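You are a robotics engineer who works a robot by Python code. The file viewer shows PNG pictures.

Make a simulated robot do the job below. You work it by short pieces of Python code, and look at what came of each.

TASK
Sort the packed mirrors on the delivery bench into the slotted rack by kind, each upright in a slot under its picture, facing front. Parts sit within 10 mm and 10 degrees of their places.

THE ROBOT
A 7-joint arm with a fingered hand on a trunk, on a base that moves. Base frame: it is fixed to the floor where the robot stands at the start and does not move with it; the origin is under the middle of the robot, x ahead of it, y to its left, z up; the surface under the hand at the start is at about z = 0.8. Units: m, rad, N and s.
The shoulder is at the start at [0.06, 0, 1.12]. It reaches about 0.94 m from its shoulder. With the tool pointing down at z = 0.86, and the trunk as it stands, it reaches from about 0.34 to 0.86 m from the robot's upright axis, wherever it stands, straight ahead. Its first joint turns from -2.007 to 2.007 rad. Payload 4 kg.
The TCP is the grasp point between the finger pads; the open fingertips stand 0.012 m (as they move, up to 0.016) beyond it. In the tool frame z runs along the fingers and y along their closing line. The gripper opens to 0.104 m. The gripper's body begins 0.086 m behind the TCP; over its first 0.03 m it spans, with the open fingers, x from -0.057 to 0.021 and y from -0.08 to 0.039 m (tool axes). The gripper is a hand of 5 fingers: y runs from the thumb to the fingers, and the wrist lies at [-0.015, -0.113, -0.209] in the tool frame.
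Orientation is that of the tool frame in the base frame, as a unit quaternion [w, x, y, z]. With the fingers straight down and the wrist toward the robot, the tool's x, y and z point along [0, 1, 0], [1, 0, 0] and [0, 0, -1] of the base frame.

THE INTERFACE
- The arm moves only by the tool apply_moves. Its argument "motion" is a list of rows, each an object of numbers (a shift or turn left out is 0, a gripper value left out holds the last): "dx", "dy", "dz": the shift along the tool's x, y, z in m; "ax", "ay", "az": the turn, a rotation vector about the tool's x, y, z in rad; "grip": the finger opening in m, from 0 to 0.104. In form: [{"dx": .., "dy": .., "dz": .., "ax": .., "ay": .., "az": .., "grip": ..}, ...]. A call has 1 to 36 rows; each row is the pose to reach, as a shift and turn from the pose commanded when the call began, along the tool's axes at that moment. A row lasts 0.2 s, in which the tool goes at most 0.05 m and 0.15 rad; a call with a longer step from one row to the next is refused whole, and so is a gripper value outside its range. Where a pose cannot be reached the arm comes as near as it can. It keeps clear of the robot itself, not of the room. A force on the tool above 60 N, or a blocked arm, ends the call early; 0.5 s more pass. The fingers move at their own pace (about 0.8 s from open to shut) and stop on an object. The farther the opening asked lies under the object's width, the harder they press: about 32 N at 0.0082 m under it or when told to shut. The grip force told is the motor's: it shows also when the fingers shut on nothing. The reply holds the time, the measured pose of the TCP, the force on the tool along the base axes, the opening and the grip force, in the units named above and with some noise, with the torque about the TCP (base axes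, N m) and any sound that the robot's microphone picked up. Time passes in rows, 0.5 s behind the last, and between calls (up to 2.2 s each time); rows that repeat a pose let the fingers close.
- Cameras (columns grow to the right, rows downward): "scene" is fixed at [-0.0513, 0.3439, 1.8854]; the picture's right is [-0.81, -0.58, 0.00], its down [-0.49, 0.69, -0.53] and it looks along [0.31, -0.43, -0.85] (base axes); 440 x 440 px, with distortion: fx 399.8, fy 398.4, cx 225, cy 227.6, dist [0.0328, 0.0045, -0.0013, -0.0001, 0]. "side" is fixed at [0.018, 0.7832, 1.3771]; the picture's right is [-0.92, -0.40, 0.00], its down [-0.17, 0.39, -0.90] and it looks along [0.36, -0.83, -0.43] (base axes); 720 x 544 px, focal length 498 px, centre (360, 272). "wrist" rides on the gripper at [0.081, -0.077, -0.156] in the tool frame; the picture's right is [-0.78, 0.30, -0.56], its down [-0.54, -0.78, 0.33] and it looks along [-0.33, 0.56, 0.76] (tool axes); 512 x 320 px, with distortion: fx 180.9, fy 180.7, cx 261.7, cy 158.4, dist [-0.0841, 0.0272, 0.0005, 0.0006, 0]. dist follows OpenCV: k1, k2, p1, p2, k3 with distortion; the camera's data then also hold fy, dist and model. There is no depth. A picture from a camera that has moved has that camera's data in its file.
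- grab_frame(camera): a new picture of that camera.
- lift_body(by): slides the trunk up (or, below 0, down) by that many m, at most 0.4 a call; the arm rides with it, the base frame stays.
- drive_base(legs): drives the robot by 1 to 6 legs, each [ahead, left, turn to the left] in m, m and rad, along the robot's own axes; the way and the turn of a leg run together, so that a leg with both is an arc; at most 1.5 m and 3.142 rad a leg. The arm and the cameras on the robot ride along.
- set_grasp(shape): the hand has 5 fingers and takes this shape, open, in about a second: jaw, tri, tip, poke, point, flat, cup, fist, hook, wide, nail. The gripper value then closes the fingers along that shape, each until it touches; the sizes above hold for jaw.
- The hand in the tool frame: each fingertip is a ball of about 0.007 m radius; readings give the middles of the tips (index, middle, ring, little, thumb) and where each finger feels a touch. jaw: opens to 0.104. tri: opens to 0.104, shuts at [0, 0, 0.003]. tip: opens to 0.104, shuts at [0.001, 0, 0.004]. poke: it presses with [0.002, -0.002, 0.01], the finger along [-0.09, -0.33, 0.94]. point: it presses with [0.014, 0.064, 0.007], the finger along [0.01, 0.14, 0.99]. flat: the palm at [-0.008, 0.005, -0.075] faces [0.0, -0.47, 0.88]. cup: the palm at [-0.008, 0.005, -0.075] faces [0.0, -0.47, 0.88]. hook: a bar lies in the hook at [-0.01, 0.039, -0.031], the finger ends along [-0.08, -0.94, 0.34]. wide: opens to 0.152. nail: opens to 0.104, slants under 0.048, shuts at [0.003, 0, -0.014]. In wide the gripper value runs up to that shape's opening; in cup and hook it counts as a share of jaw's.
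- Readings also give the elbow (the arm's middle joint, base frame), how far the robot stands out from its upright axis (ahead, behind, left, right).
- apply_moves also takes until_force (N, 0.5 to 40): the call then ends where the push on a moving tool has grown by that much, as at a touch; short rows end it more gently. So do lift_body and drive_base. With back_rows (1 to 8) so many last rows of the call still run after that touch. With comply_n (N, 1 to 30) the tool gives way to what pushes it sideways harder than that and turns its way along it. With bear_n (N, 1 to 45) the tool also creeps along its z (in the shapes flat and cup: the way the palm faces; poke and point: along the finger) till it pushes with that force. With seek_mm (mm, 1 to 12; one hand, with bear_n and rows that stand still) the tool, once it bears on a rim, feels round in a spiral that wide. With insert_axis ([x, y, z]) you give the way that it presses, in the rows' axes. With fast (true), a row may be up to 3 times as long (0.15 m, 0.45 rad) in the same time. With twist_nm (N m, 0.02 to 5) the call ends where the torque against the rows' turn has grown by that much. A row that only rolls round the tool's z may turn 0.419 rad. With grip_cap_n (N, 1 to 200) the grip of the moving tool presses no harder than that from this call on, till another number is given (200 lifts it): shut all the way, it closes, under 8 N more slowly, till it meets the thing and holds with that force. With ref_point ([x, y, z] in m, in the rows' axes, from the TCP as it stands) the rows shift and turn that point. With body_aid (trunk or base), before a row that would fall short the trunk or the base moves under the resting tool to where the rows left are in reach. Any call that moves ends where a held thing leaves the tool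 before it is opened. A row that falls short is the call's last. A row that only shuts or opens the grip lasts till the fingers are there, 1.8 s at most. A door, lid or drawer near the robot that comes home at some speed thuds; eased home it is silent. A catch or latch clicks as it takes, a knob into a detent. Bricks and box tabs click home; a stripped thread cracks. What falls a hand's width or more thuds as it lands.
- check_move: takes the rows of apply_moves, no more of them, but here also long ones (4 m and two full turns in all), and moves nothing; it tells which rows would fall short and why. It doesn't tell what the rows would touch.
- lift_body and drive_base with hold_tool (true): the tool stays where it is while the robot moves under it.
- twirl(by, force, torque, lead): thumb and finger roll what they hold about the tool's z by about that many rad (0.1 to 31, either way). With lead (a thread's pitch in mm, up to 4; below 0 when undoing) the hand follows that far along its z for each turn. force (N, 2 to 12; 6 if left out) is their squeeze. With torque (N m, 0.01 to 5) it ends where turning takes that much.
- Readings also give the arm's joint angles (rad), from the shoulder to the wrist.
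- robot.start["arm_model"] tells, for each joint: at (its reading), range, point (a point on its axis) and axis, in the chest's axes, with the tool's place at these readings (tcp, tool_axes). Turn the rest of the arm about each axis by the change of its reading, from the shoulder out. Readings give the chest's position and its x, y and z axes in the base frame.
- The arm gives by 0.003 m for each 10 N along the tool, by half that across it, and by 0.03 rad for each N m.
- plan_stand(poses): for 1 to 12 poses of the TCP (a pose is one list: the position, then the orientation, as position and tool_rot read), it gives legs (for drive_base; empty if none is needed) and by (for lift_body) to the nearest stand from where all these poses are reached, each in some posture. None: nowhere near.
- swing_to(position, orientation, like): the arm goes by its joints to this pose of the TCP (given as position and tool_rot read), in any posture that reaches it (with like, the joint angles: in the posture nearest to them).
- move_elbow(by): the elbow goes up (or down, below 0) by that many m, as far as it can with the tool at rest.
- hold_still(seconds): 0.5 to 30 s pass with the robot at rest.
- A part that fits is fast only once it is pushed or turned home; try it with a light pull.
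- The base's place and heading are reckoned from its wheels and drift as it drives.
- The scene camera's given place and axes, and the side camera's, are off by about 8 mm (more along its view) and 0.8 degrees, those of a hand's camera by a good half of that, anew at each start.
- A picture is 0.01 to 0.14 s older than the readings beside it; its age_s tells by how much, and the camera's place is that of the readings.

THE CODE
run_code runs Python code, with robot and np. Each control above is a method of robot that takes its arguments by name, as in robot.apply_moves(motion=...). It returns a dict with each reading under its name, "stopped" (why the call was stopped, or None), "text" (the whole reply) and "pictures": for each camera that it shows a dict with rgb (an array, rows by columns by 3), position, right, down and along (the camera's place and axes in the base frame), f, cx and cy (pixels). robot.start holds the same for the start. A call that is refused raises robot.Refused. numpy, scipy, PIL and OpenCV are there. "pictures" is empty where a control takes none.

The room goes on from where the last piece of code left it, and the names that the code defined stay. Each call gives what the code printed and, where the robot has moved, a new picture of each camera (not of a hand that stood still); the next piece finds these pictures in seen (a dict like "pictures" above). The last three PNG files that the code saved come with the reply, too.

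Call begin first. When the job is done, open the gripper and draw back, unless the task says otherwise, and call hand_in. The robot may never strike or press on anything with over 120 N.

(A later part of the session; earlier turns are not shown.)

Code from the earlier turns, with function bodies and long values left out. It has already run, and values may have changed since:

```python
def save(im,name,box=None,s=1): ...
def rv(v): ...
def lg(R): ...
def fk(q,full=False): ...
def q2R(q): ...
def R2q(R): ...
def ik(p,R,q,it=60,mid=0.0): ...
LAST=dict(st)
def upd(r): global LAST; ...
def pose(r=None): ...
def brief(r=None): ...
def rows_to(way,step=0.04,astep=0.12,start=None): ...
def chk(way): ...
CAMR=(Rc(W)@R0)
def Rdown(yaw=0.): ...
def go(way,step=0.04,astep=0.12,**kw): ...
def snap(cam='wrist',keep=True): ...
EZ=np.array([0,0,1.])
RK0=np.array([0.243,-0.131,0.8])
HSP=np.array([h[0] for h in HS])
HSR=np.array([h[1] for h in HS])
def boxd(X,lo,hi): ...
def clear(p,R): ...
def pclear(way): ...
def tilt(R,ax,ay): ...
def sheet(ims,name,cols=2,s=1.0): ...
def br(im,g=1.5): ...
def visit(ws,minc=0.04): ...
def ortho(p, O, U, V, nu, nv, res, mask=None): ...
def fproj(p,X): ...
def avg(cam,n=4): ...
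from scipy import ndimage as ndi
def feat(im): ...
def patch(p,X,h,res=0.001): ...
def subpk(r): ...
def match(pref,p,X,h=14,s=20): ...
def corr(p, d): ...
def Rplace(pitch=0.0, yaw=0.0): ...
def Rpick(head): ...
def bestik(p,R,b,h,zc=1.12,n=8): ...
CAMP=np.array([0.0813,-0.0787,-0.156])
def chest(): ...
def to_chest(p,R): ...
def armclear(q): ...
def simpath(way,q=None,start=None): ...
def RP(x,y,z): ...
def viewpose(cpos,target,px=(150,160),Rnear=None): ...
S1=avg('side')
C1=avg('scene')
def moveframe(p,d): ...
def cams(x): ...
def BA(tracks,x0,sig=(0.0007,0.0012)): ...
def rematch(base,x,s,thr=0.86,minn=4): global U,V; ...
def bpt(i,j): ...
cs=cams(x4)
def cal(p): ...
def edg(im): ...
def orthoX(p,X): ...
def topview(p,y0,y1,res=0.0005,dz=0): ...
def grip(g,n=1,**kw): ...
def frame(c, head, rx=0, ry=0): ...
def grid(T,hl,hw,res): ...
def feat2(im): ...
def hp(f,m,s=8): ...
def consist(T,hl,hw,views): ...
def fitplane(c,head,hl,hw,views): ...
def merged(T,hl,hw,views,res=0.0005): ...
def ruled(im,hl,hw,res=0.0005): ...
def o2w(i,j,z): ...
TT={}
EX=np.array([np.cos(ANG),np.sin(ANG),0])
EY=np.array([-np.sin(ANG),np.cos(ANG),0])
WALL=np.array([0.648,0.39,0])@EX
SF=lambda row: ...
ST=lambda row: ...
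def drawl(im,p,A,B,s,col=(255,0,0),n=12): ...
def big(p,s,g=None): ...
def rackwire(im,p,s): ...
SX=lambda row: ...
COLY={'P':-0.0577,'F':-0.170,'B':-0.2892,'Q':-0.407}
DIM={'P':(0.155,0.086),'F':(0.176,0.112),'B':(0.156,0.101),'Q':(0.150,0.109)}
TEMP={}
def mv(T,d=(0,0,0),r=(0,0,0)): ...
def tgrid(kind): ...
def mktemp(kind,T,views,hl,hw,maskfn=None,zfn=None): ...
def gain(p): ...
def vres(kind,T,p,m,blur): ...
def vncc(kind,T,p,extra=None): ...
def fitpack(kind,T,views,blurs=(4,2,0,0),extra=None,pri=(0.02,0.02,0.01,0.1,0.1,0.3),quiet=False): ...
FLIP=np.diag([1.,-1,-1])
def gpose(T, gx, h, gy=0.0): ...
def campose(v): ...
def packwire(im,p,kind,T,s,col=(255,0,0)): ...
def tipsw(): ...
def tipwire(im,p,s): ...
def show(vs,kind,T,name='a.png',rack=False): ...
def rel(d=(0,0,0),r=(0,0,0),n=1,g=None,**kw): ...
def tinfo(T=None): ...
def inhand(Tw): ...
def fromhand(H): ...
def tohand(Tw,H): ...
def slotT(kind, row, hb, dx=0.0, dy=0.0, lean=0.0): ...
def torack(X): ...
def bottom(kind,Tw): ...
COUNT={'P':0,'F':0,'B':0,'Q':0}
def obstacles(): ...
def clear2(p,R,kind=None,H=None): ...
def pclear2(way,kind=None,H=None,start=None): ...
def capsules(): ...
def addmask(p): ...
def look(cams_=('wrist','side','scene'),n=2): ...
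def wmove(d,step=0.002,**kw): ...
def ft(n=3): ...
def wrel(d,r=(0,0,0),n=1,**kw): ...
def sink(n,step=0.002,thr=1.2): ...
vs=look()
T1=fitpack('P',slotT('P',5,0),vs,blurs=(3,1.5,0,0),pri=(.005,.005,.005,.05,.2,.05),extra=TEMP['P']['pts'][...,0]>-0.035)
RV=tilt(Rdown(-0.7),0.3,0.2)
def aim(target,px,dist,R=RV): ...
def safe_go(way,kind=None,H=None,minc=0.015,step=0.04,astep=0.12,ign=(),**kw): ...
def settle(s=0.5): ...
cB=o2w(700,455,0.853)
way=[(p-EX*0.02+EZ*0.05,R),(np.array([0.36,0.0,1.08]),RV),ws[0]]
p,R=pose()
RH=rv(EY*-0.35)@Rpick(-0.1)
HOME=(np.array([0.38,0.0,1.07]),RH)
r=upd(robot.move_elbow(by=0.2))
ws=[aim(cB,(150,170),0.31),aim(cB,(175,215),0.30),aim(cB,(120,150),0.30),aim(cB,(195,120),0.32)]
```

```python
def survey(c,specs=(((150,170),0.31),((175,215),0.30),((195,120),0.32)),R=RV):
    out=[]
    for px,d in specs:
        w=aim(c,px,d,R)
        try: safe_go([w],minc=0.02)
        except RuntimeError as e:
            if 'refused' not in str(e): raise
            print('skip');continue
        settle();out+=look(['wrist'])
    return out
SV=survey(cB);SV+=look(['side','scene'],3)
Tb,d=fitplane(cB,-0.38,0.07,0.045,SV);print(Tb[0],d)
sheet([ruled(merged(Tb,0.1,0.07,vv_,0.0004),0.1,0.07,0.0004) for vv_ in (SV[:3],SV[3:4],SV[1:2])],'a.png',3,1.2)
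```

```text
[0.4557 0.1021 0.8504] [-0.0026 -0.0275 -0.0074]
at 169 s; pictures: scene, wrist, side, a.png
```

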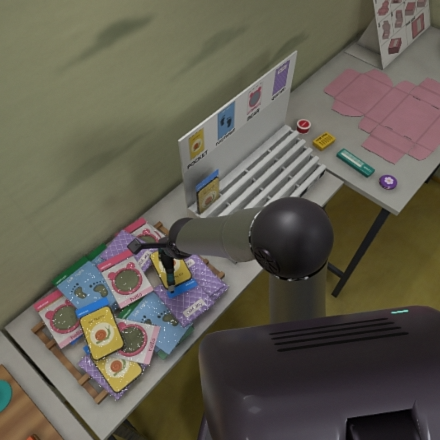

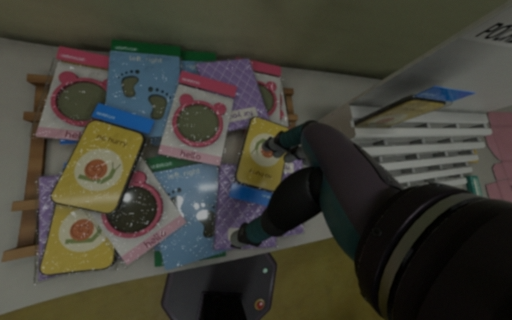

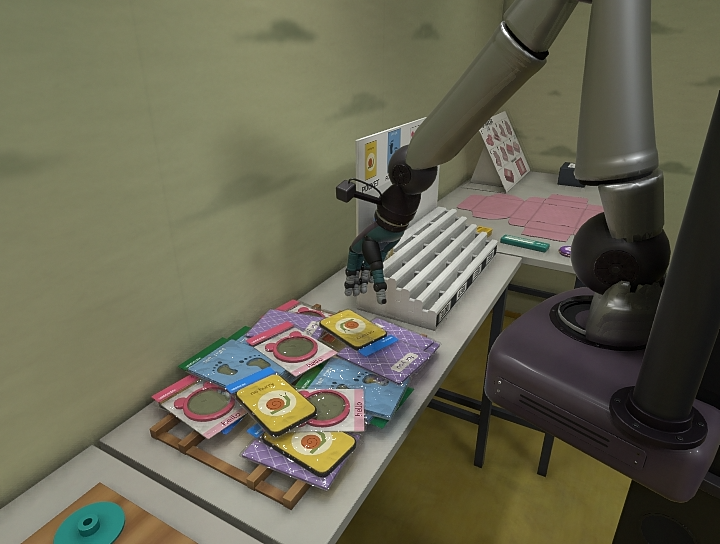

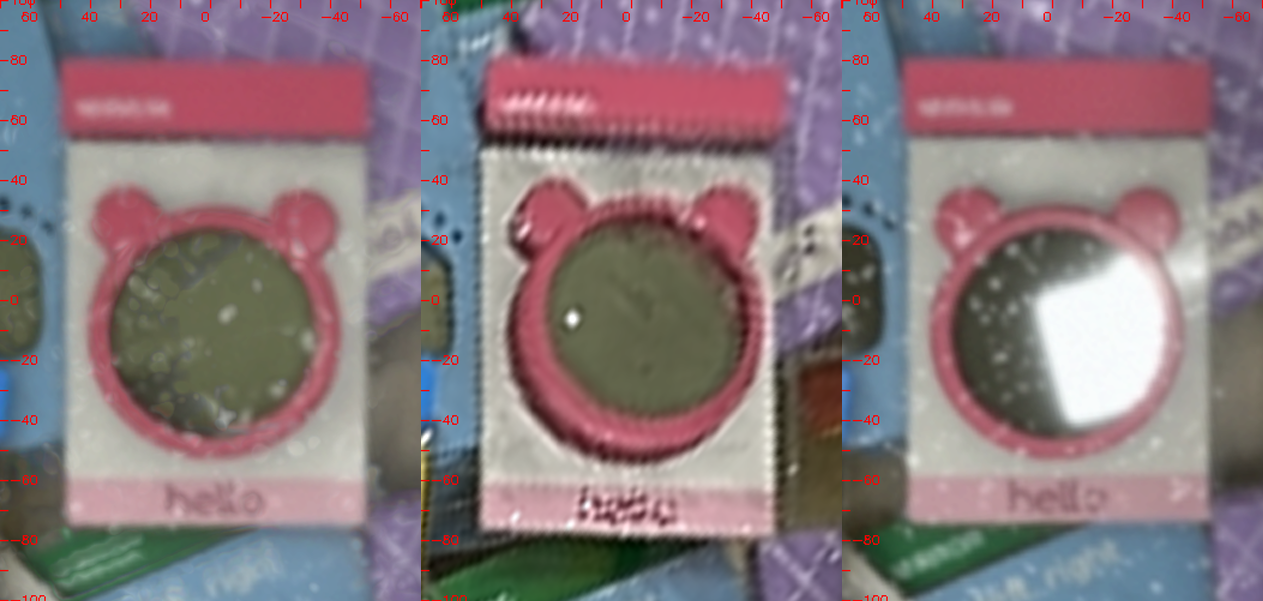

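```python
def consist2(T,hl,hw,views,mfn):
    X=grid(T,hl,hw,0.001);a,b=np.meshgrid(np.arange(hw,-hw-1e-9,-0.001),np.arange(hl,-hl-1e-9,-0.001));mk=mfn(b,a)
    Fs=[];Ms=[]
    for p in views:
        im,m=orthoX(p,X);m=(m>0)&mk
        if m.sum()<0.3*mk.sum(): continue
        Fs.append(hp(feat2(br(im,gain(p))),m));Ms.append(m)
    Fs=np.array(Fs);Ms=np.array(Ms)[...,None]
    mu=(Fs*Ms).sum(0)/np.maximum(Ms.sum(0),1)
    d=np.sqrt((((Fs-mu)**2).sum(-1,keepdims=True))+0.002)
    return (d*Ms).sum()/Ms.sum()
def depth(T,views,mfn,hl=0.09,hw=0.06):
    zs=np.arange(-0.01,0.0081,0.0005);c=[consist2(mv(T,(0,0,z)),hl,hw,views,mfn) for z in zs];return round(zs[np.argmin(c)],4)
Tb2=mv(Tb,(0.0018,-0.002,0))
regs={'headerL':lambda b,a:(b>0.056)&(b<0.082)&(a>0)&(a<0.054),'headerR':lambda b,a:(b>0.056)&(b<0.082)&(a<0)&(a>-0.054),'hello':lambda b,a:(b<-0.057)&(b>-0.08)&(abs(a)<0.05),'earL':lambda b,a:np.hypot(b-0.025,a-0.031)<0.014,'earR':lambda b,a:np.hypot(b-0.025,a+0.031)<0.014,'ring':lambda b,a:abs(np.hypot(b+0.013,a)-0.035)<0.004}
for k,f in regs.items(): print(k,depth(Tb2,SV,f),depth(Tb2,SV[:3],f))
```

```text
headerL 0.0005 -0.0005
headerR -0.0015 -0.003
hello -0.002 -0.003
earL 0.0025 0.0015
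earR 0.0005 -0.0035
ring 0.003 0.004
at 169 s; pictures: none, as the robot has not moved
```

```python
Tb3=mv(Tb2,(0,0,0.0038),(0.03,0,-0.003))
def zB(b,a):
    z=np.full(a.shape,-0.0062);z[b>0.053]=-0.004
    z[(np.hypot(b-0.025,abs(a)-0.031)<0.012)]=-0.002;z[np.hypot(b+0.013,a)<0.042]=-0.0007
    return ndi.gaussian_filter(z,1)
DIM['B']=(0.157,0.102)
mktemp('B',Tb3,SV[:3],0.078,0.051,maskfn=lambda b,a:np.hypot(b+0.013,a)>0.034,zfn=zB)
T=fitpack('B',Tb3,SV)
t=TEMP['B'];save((t['im']*t['mask'][...,None]).astype(np.uint8),'b.png',None,3)
upd(robot.set_grasp(shape='wide'));grip(0.12);print(LAST['fingertips'])
KIND='B';gx=0.015
w=[gpose(T,gx,0.10),gpose(T,gx,0.035)]
print(pclear2(w),simpath(w))
safe_go(w,ign=('heap',));settle();vs=look()
T=fitpack('B',T,SV+vs);tinfo(T);show(vs[:2],'B',T)
```

```text
B c [0.4569 0.0998 0.8543] head -0.385 n [-0.006  0.008  1.   ] ncc [(0.97, 1.0), (0.91, 1.0), (0.98, 1.0), (0.82, 1.0), (0.93, 0.94)]
[[0.0058, 0.0655, -0.0017], [-0.0102, 0.0675, -0.0013], [-0.0262, 0.0669, -0.0036], [-0.043, 0.0645, -0.0255], [-0.0003, -0.0682, -0.0025]]
{'wall': (0.009, 1), 'heap': (0.01, 1), 'P5': (0.118, 0), 'rail5': (0.126, 0)} (array([-0.943 ,  1.0512, -0.5692,  1.2802, -0.0741,  1.2386,  2.134 ]), np.float64(8.146616120241151e-05), np.float64(0.06755948264403788), np.float64(0.5004245779456715))
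{'wall': (0.009, 1), 'heap': (0.01, 1), 'P5': (0.118, 0), 'rail5': (0.126, 0)} [-0.943   1.0512 -0.5692  1.2802 -0.0741  1.2386  2.134 ] 8.146616120241151e-05 0.06755948264403788 0.5004245779456715 every row is in reach
fingertips at the last pose, as now bent (base frame): [[0.448, 0.029, 0.892], [0.433, 0.034, 0.891], [0.417, 0.041, 0.894], [0.403, 0.049, 0.914], [0.493, 0.156, 0.892]]
Traceback (most recent call last):
  File "code43", line 15, in <module>
    safe_go(w,ign=('heap',));settle();vs=look()
    ~~~~~~~^^^^^^^^^^^^^^^^^
  File "code39", line 13, in safe_go
    print(c,q,e,ac,mm,r['text']);raise RuntimeError('path refused')
                                 ^^^^^^^^^^^^^^^^^^^^^^^^^^^^^^^^^^
RuntimeError: path refused
at 172 s; pictures: scene, wrist, side, b.png
```

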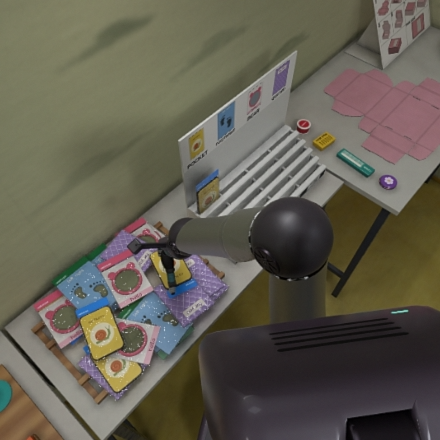

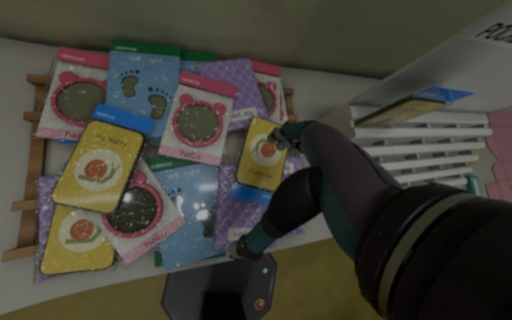

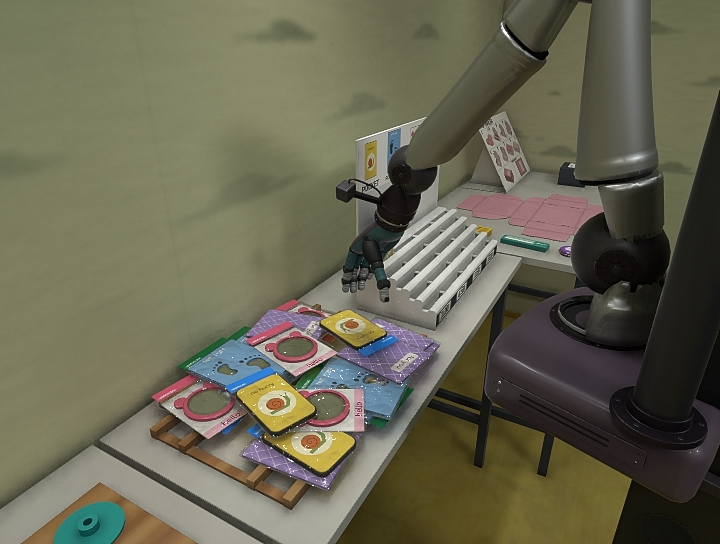

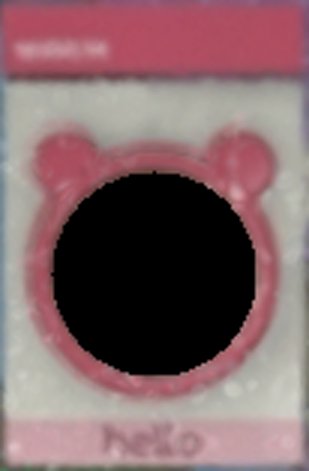

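```python
S2,C2=SV[3],SV[4]
print('wall in rack x',WALL-RK0@EX)
ims=[]
for p in (S1,C1):
    q=cal(p)
    im,m=ortho(q,RP(0.36,0.5,0.55),-EY,-EZ,650,330,0.002);ims.append(br(im,1.5)*m[...,None])
for k in (14,15,17,12):
    im,m=ortho(cs[k],RP(0.36,0.5,0.55),-EY,-EZ,650,330,0.002);ims.append(br(im,2.2)*m[...,None])
sheet(ims,'a.png',2,1)
v=look(['side','scene']);p,R=pose()
ims=[]
for q in v:
    im=big(q,8);c=p+R@CAMP
    for d,col in zip(np.eye(3),[(255,0,0),(0,255,0),(0,0,255)]): drawl(im,q,c,c+R@d*0.03,8,col)
    u,w_=(fproj(q,c[None])[0][0]*8).astype(int);ims.append(im[w_-200:w_+200,u-200:u+250])
sheet(ims,'b.png',2,1)
```

```text
wall in rack x 0.34144865903433436
at 172 s; pictures: a.png, b.png
```

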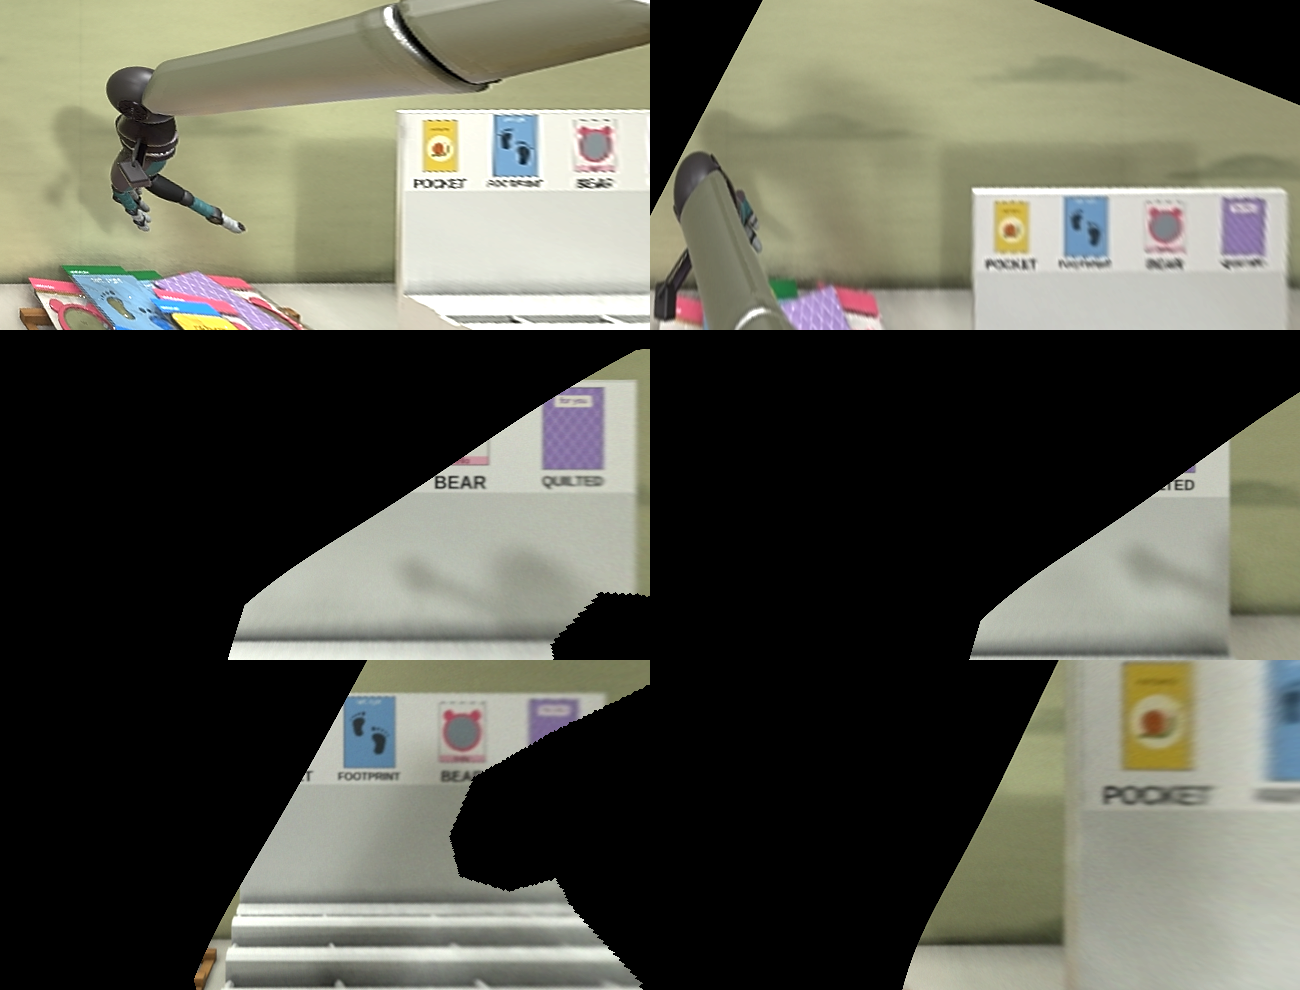

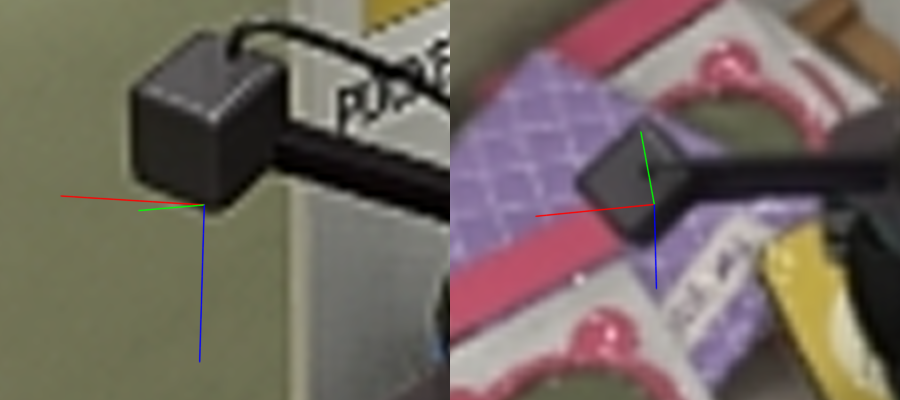

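```python
WALL=RK0@EX+0.348
HSP[-1]=(0.083,-0.084,-0.172);HSR[-1]=0.021
def gpose(T,gx,h,gy=0.,roll=0.,pitch=0.):
    # pitch>0: ring finger lower, hand leans toward the pack's lower end
    return T[0]+T[1]@np.array([gx,gy,h]),T[1]@FLIP@rv([roll,pitch,0])
w=[gpose(T,gx,0.10,roll=-0.028,pitch=-0.04),gpose(T,gx,0.03,roll=-0.028,pitch=-0.04)]
print(pclear2(w))
safe_go(w,ign=('heap',));grip(0.114);settle();vs=look()
T=fitpack('B',T,SV+vs);tinfo(T);show(vs[:2],'B',T)
```

```text
{'heap': (0.003, 1), 'wall': (0.018, 1), 'P5': (0.118, 0), 'rail5': (0.126, 0)}
B c [0.4568 0.0999 0.8544] head -0.385 n [-0.006  0.011  1.   ] ncc [(0.97, 1.0), (0.9, 1.0), (0.98, 1.0), (0.82, 1.0), (0.93, 0.94), (0.84, 0.68), (0.81, 0.92), (0.64, 0.05)]
w 0.1128 gf 0.1 F [-0.19, 0.41, -0.25] touch None None
[[17.9, 2.2, -14.3, -28.8, 13.4], [-65.1, -67.0, -66.3, -63.6, 63.4], [29.7, 31.0, 33.8, 55.8, 29.7]]
at 177 s; pictures: scene, wrist, side, a.png
```

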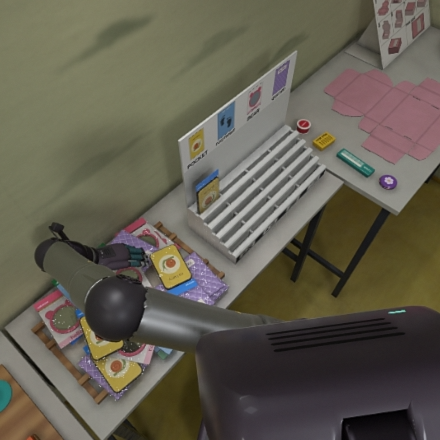

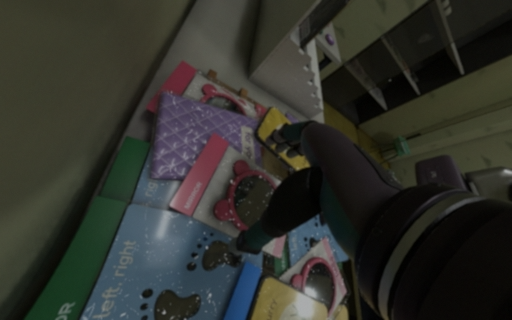

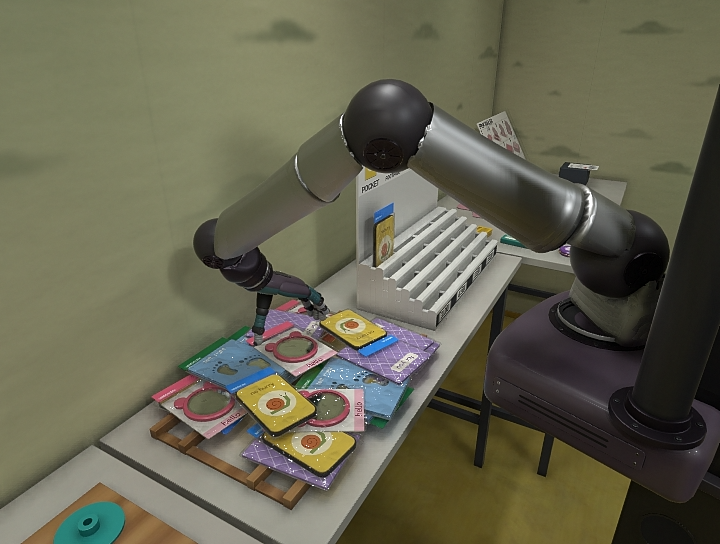

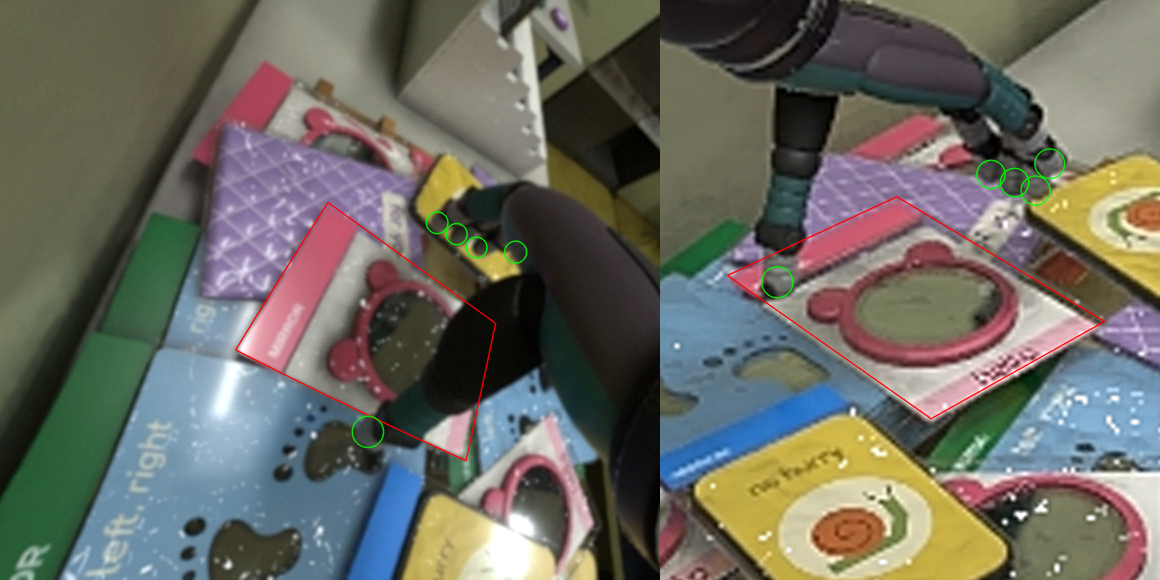

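```python
def tp(T): return (T[1].T@(tipsw()-T[0]).T).T
t_=tp(T);dy=-(t_[[0,1],1].max()+t_[4,1])/2
wrel(T[1]@np.array([0,dy,0.004-t_[[0,1,4],2].min()]),n=3);settle();tinfo(T)
r=wrel(T[1]@np.array([0,0,-0.009]),n=9,until_force=2.0);print(r['stopped']);settle();tinfo(T)
r=grip(0.096,grip_cap_n=16);settle(0.8);tinfo(T)
```

```text
w 0.1128 gf 0.1 F [0.07, 0.26, 0.48] touch None None
[[18.6, 2.9, -13.6, -28.1, 14.1], [-64.9, -66.7, -66.0, -63.4, 63.7], [4.4, 5.7, 8.5, 30.4, 4.4]]
stopped in row 9: the force on the tool changed by as much as was asked; the commanded pose now lies on the row's line, as far along as the tool got
w 0.1149 gf 0.1 F [-0.07, 0.08, 0.75] touch [None, None, None, None, [-0.0004, -0.0642, 0.0055]] None
[[19.0, 3.3, -13.2, -27.7, 13.9], [-64.7, -66.5, -65.8, -63.1, 62.1], [-2.1, -0.9, 1.9, 23.9, -1.4]]
w 0.1015 gf 15.6 F [-0.26, -0.42, 6.19] touch [[0.0063, 0.0503, 0.0024], [-0.0114, 0.0493, 0.0037], [-0.0278, 0.0504, 0.0028], None, [0.0003, -0.0529, 0.0011]] None
[[18.9, 3.2, -13.8, -28.0, 13.0], [-59.2, -59.0, -58.2, -54.2, 56.1], [-2.0, -1.4, 2.9, 20.1, -2.7]]
at 184 s; pictures: scene, wrist, side
```

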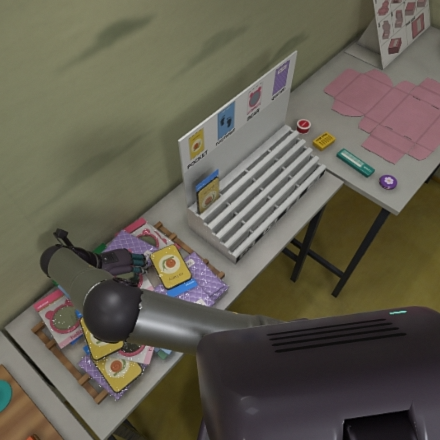

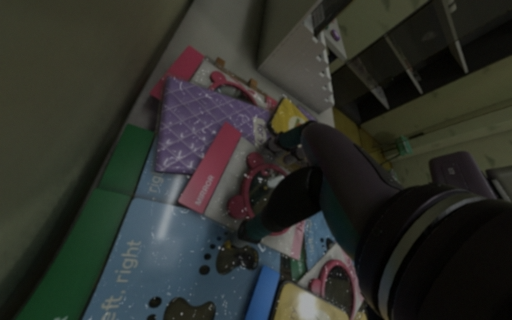

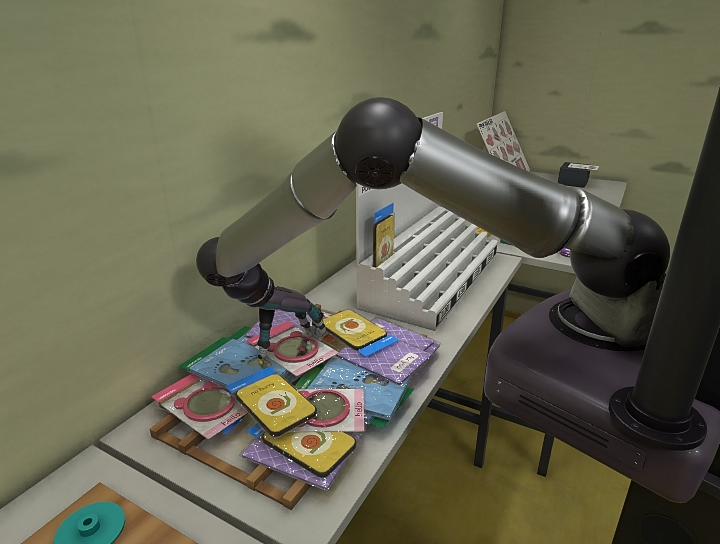

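```python
H0=inhand(T)
rel((0,0,-0.03),n=6);settle(1.0);tinfo();print(LAST['fingertips'])
vs=look();T1=fitpack('B',fromhand(H0),vs,blurs=(3,1.5,0,0),pri=(.01,.01,.01,.15,.2,.15));H=inhand(T1)
settle(3.0);tinfo();print(LAST['fingertips'])
vs=look();T1=fitpack('B',fromhand(H),vs,blurs=(3,1.5,0,0),pri=(.01,.01,.01,.15,.2,.15));H=inhand(T1)
show(vs[:2],'B',T1)
```

```text
in hand: centre [-13.6  -3.    1.2] rot [0.023 0.041 0.001]
w 0.0955 gf 0.1 F [-0.02, 0.01, -0.06] touch None None
[[0.0047, 0.0498, 0.0055], [-0.0104, 0.056, 0.0038], [-0.0272, 0.0564, 0.0007], [-0.0432, 0.0531, -0.0167], [-0.0002, -0.0552, 0.0021]]
B c [0.4665 0.0981 0.8798] head -0.379 n [ 0.046 -0.025  0.999] ncc [(0.56, 0.69), (-0.02, 0.79), (-0.07, 0.03)]
in hand: centre [-4.6 -2.4  3.2] rot [ 0.033 -0.018 -0.006]
w 0.0955 gf 0.1 F [0.04, -0.03, -0.07] touch None None
[[0.0047, 0.0498, 0.0055], [-0.0104, 0.056, 0.0038], [-0.0272, 0.0564, 0.0007], [-0.0432, 0.0531, -0.0167], [-0.0002, -0.0552, 0.0021]]
B c [0.4681 0.1005 0.882 ] head -0.393 n [ 0.081 -0.044  0.996] ncc [(0.57, 0.71), (-0.01, 0.78), (-0.3, 0.03)]
in hand: centre [-4.1 -5.1  0.9] rot [ 0.037 -0.058  0.007]
at 190 s; pictures: scene, wrist, side, a.png
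```

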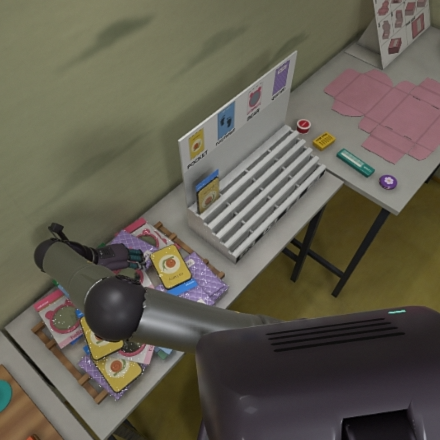

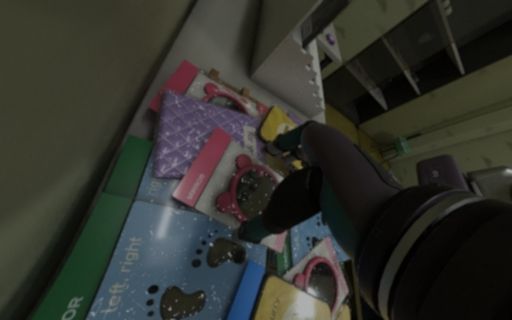

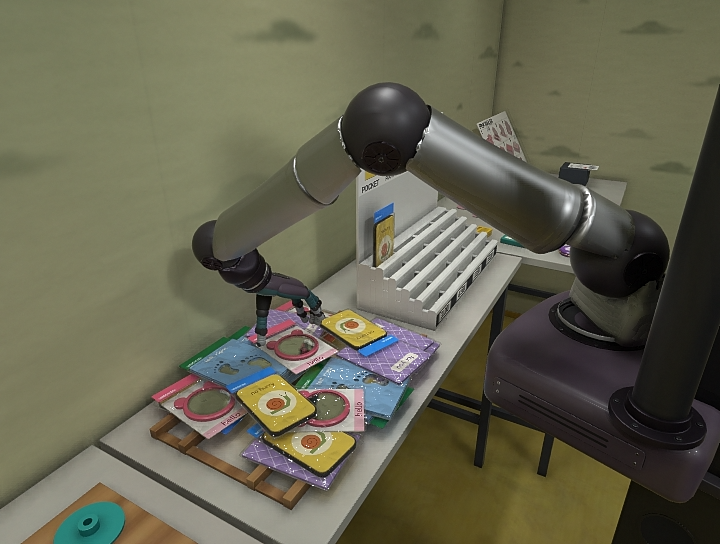

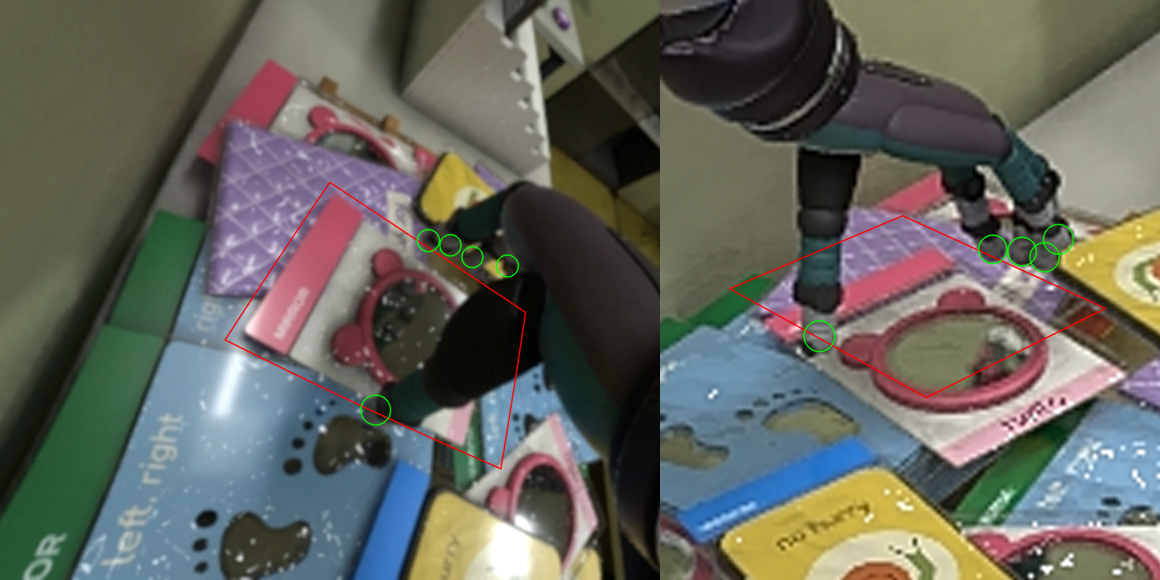

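```python
grip(0.114);settle();vs=look()
T=fitpack('B',T,vs,pri=(.02,.02,.002,.03,.03,.3))
def tshow(T=None):
    ft_=np.array(LAST['fingertips'])*1000;tc=LAST.get('touch') or [None]*5
    s=' | '.join('%s %.1f,%.1f'%('imrlt'[i],ft_[i,1],ft_[i,2])+('' if tc[i] is None else ' >%.1f,%.1f'%(tc[i][1]*1000-ft_[i,1],tc[i][2]*1000-ft_[i,2])) for i in(0,1,2,4))
    print('w%.4f g%.1f Fz%.1f'%(LAST['width'],LAST['grip_force'],LAST.get('mean force',LAST['contact_force'])[2]),s,'' if T is None else 'h'+str((tp(T)[[0,1,2,4],2]*1000).round(1)))
def descend(T,gx,roll,pitch,depth=0.005,thr=2.0):
    go([gpose(T,gx,0.02,roll=roll,pitch=pitch)],step=0.015,astep=0.06);settle()
    t_=tp(T);dy=-(t_[[0,1],1].max()+t_[4,1])/2
    wrel(T[1]@np.array([0,dy,0.004-t_[[0,1,4],2].min()]),n=3)
    n=int(round((0.004+depth)/0.001))
    r=wrel(T[1]@np.array([0,0,-0.004-depth]),n=n,until_force=thr);settle();print('touch' if r['stopped'] else 'free',end=' ');tshow(T)
descend(T,0.010,-0.028,-0.08)
grip(0.094,grip_cap_n=16);settle(0.8);tshow(T)
for i in range(6):
    rel((0,0,-0.001 if i<4 else -0.003));settle();tshow(T)
```

```text
B c [0.458  0.0931 0.8546] head -0.406 n [-0.009  0.012  1.   ] ncc [(0.83, 0.68), (0.81, 0.92), (0.44, 0.04)]
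touch w0.1124 g0.1 Fz1.1 i 60.3,1.6 | m 63.7,0.4 | r 64.7,-3.1 | t -65.4,-0.6 >0.5,6.0 h[-3.2 -0.7  4.  -3.9]
w0.0945 g3.0 Fz5.9 i 54.1,4.0 >-6.4,-1.1 | m 54.9,4.5 >2.2,7.8 | r 52.0,-0.2 >-4.7,3.6 | t -61.0,1.3 >6.3,-2.0 h[-4.2 -3.4  2.4 -3.9]
w0.1006 g5.0 Fz5.3 i 53.6,4.4 >-7.3,-2.9 | m 54.9,4.5 | r 52.0,-0.2 >-3.3,4.2 | t -62.6,1.3 >7.7,-0.9 h[-3.2 -2.1  3.7 -2.5]
w0.1006 g5.3 Fz3.4 i 53.6,4.4 >-6.8,-2.5 | m 54.9,4.5 | r 52.0,-0.2 >-4.0,4.4 | t -62.6,1.3 >7.6,-1.7 h[-2.8 -1.7  4.1 -2.1]
w0.1006 g5.0 Fz2.8 i 53.6,4.4 >-6.7,-2.0 | m 54.9,4.5 | r 52.0,-0.2 >-3.7,4.5 | t -62.6,1.3 >7.8,-1.5 h[-2.7 -1.6  4.2 -2. ]
w0.1014 g8.2 Fz0.1 i 53.6,4.4 >-5.0,0.1 | m 54.2,4.7 >-5.9,0.9 | r 50.5,0.7 | t -59.7,1.0 >5.3,-1.3 h[-1.1 -0.2  4.9 -0.3]
w0.0951 g7.1 Fz4.9 i 48.9,4.5 >-0.1,6.3 | m 51.9,4.3 >1.6,7.7 | r 49.6,0.4 | t -56.2,3.0 >7.4,-0.6 h[ 4.4  5.8 10.8  2.5]
w0.0916 g0.8 Fz1.5 i 52.3,3.8 | m 52.5,3.3 >1.4,9.2 | r 53.7,0.4 | t -53.1,3.0 h[ 4.8  6.6 10.8  2.9]
at 205 s; pictures: scene, wrist, side
```

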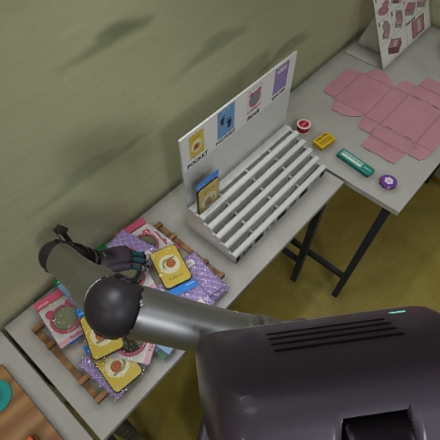

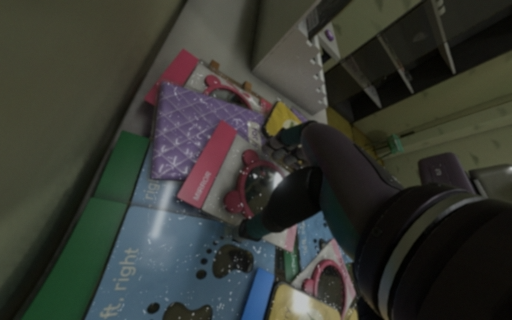

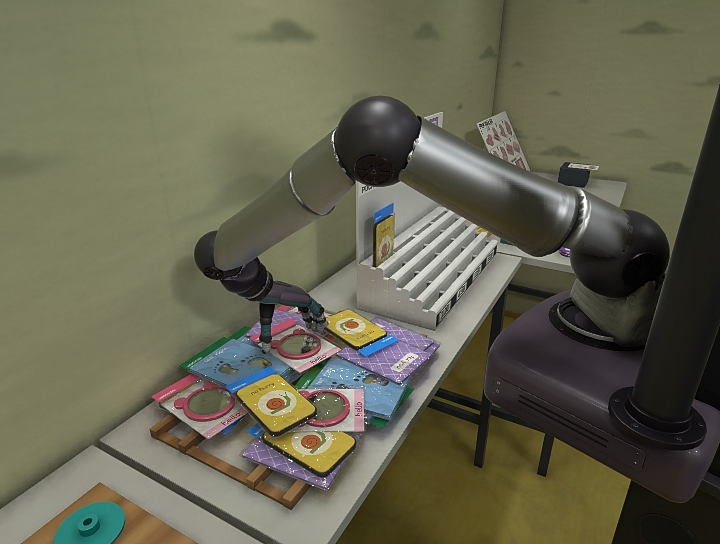

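```python
def nomtips(Wd):
    zi=np.interp(Wd,[0.06,0.085,0.10,0.11,0.12,0.135],[0.0045,0.0045,0.0032,0.001,-0.0015,-0.007]);zt=np.interp(Wd,[0.06,0.085,0.10,0.11,0.12,0.135],[0.003,0.003,0.0016,-0.0002,-0.0027,-0.008])
    return np.array([0.006,Wd/2+0.0067,zi]),np.array([0,-Wd/2-0.0067,zt])
def ppose(T,kind,gx,h,rev=False,pitch=-0.5,gy=0.,roll=0.):
    # two-point pinch; h = height of the tip centres over the pack's face
    a,b=nomtips(DIM[kind][1]);m=(a+b)/2;y=(a-b)/np.linalg.norm(a-b)
    x=np.cross(y,[0,0,1.]);x/=np.linalg.norm(x);G=np.array([x,y,np.cross(x,y)]).T
    R=T[1]@rv([0,0,np.pi*rev])@FLIP@rv([roll,0,0])@rv([0,pitch,0])@G.T
    return T[0]+T[1]@np.array([gx,gy,h])-R@m,R
grip(0.116);rel((0,0,-0.05),n=3);settle();vs=look()
T=fitpack('B',T,vs,pri=(.02,.02,.002,.03,.03,.3))
p,R=pose()
tg_=ppose(T,'B',0,0.06,True)
mid=(np.array([0.37,0.10,1.0]),Rpick(1.17))
way=[(np.array([0.40,0.10,1.0]),R),mid,ppose(T,'B',0,0.12,True),tg_]
print(pclear2(way),simpath(way));r=chk(way)
mid=(np.array([0.37,0.10,1.0]),Rpick(-1.97))
way2=[(np.array([0.40,0.10,1.0]),R),mid,ppose(T,'B',0,0.12,True),tg_]
print(pclear2(way2),simpath(way2));r=chk(way2)
```

```text
B c [0.4554 0.0883 0.8543] head -0.382 n [-0.005  0.014  1.   ] ncc [(0.86, 0.71), (0.81, 1.0), (0.64, 0.07)]
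{'wall': (0.016, 0), 'heap': (0.037, 3), 'P5': (0.141, 3), 'board': (0.143, 3)} (array([-0.747 ,  0.7387, -0.6606,  1.978 , -1.2587, -0.9011,  0.1673]), np.float64(8.860825067732841e-05), np.float64(0.09084230103415675), np.float64(0.46135512491392516))
every row is in reach
fingertips at the last pose, as now bent (base frame): [[0.478, 0.15, 0.916], [0.492, 0.144, 0.923], [0.503, 0.139, 0.935], [0.505, 0.135, 0.96], [0.428, 0.03, 0.917]]
{'wall': (0.016, 0), 'heap': (0.037, 3), 'board': (0.094, 2), 'P5': (0.141, 3)} (array([ 0.5709,  0.9354,  0.9985,  1.9774,  1.6918, -0.0652,  2.8169]), np.float64(0.19550713459753427), np.float64(0.06648985160227577), np.float64(0.0))
would fall short: row 6, 7, 8, 9, 10 (row 6: joint 6, 7 at its end (1 is at the shoulder); short by 0.004 m and 0.052 rad; another posture of the arm reaches the last pose; with body_aid the robot looks for a place from which the rows are in reach)
fingertips at the last pose, as now bent (base frame): [[0.478, 0.15, 0.916], [0.492, 0.144, 0.923], [0.503, 0.139, 0.935], [0.505, 0.135, 0.96], [0.428, 0.03, 0.917]]
at 208 s; pictures: scene, wrist, side
```

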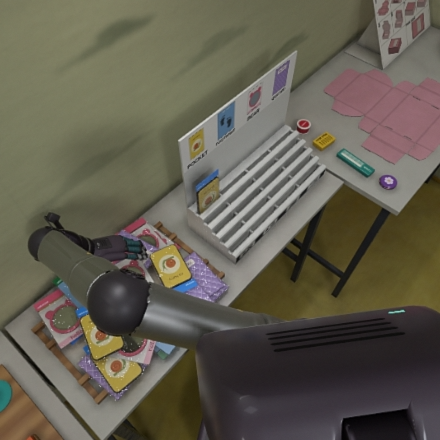

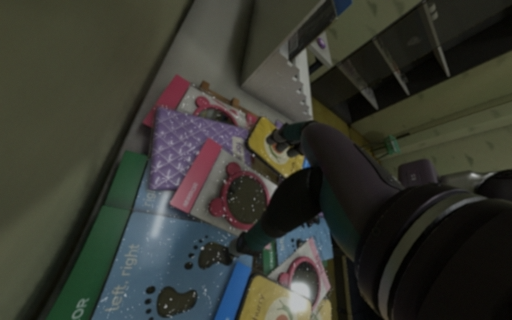

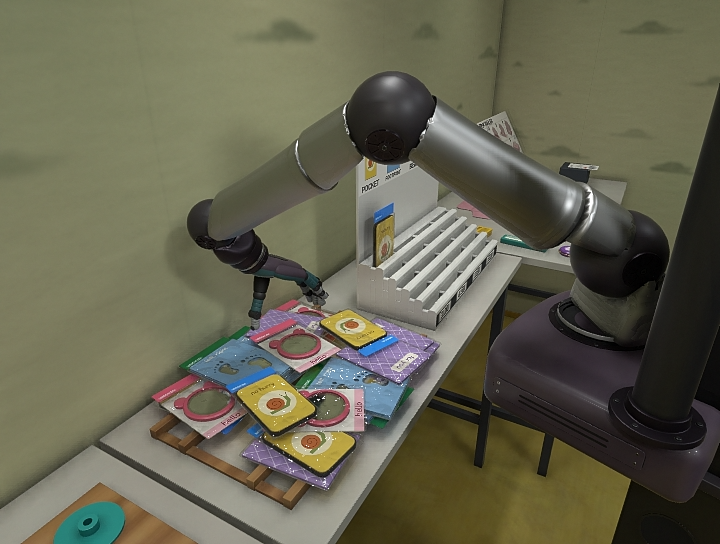

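```python
KIND='P';T=fitpack('P',TT['P3'],SV,pri=(.02,.02,.002,.03,.03,.3))
gx=0.008
mid=(np.array([0.37,0.10,1.0]),Rpick(1.17))
way=[(np.array([0.40,0.10,1.0]),R),mid,ppose(T,'P',gx,0.12),ppose(T,'P',gx,0.08)]
print(pclear2(way),simpath(way+[ppose(T,'P',gx,0.0)]));r=chk(way+[ppose(T,'P',gx,0.0)])
```

```text
P c [0.364  0.0047 0.8546] head 2.672 n [-0.015 -0.004  1.   ] ncc [(0.9, 0.92), (0.9, 0.68), (0.87, 0.72), (0.84, 1.0), (0.87, 0.47)]
{'wall': (0.016, 0), 'heap': (0.039, 0), 'rail4': (0.092, 3), 'rail3': (0.097, 3)} (array([-0.6098,  0.9387, -0.7852,  2.2025, -1.0728, -1.2572, -0.1541]), np.float64(9.615522127916835e-05), np.float64(0.018897205866743066), np.float64(0.33653979983190974))
every row is in reach
fingertips at the last pose, as now bent (base frame): [[0.383, 0.067, 0.859], [0.397, 0.06, 0.867], [0.407, 0.054, 0.878], [0.409, 0.049, 0.903], [0.323, -0.048, 0.857]]
at 208 s; pictures: scene, wrist, side
```

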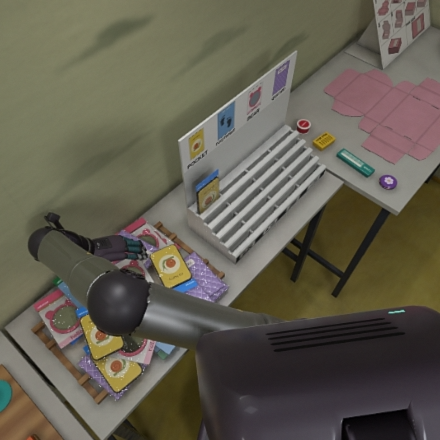

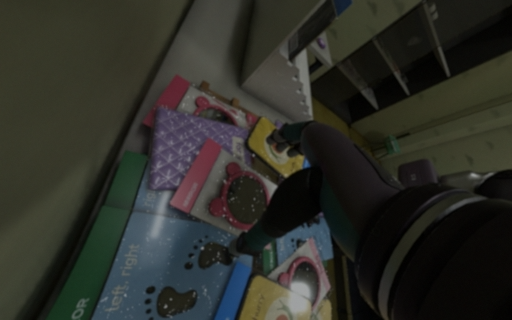

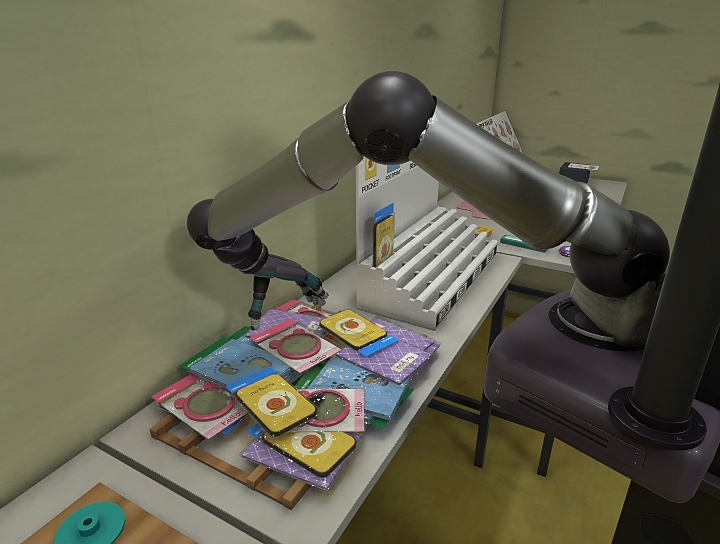

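```python
def armclear(q):
    c,A=chest();t,R,pts,_=fk(q,True);P_=pts@A.T+c
    X=np.r_[np.linspace(P_[1],P_[3],6),np.linspace(P_[3],P_[5],8)];B=torack(X)
    d=[(boxd(B,lo,hi)-0.055).min() for lo,hi in obstacles().values()]
    return min(min(d),(WALL-X@EX-0.055).min(),(X[:,2]-0.87-0.055).min())
safe_go(way,ign=('heap',));grip(0.100);settle();v1=look(['wrist'])
safe_go([ppose(T,'P',gx,0.03)],ign=('heap',));settle();vs=look()
T=fitpack('P',T,SV+v1+vs);tinfo(T);show(vs[:2],'P',T)
```

```text
P c [0.3641 0.0047 0.8545] head 2.667 n [-0.007  0.007  1.   ] ncc [(0.9, 0.92), (0.9, 0.68), (0.86, 0.72), (0.84, 1.0), (0.87, 0.47), (0.88, 1.0), (0.86, 0.88), (0.82, 0.77), (0, 0)]
w 0.0974 gf 0.1 F [-0.17, -0.07, -0.16] touch None None
[[9.2, -4.8, -17.7, -22.7, 10.4], [-56.9, -55.0, -55.3, -51.2, 59.0], [33.9, 41.0, 52.5, 76.3, 31.4]]
at 218 s; pictures: scene, wrist, side, a.png
```

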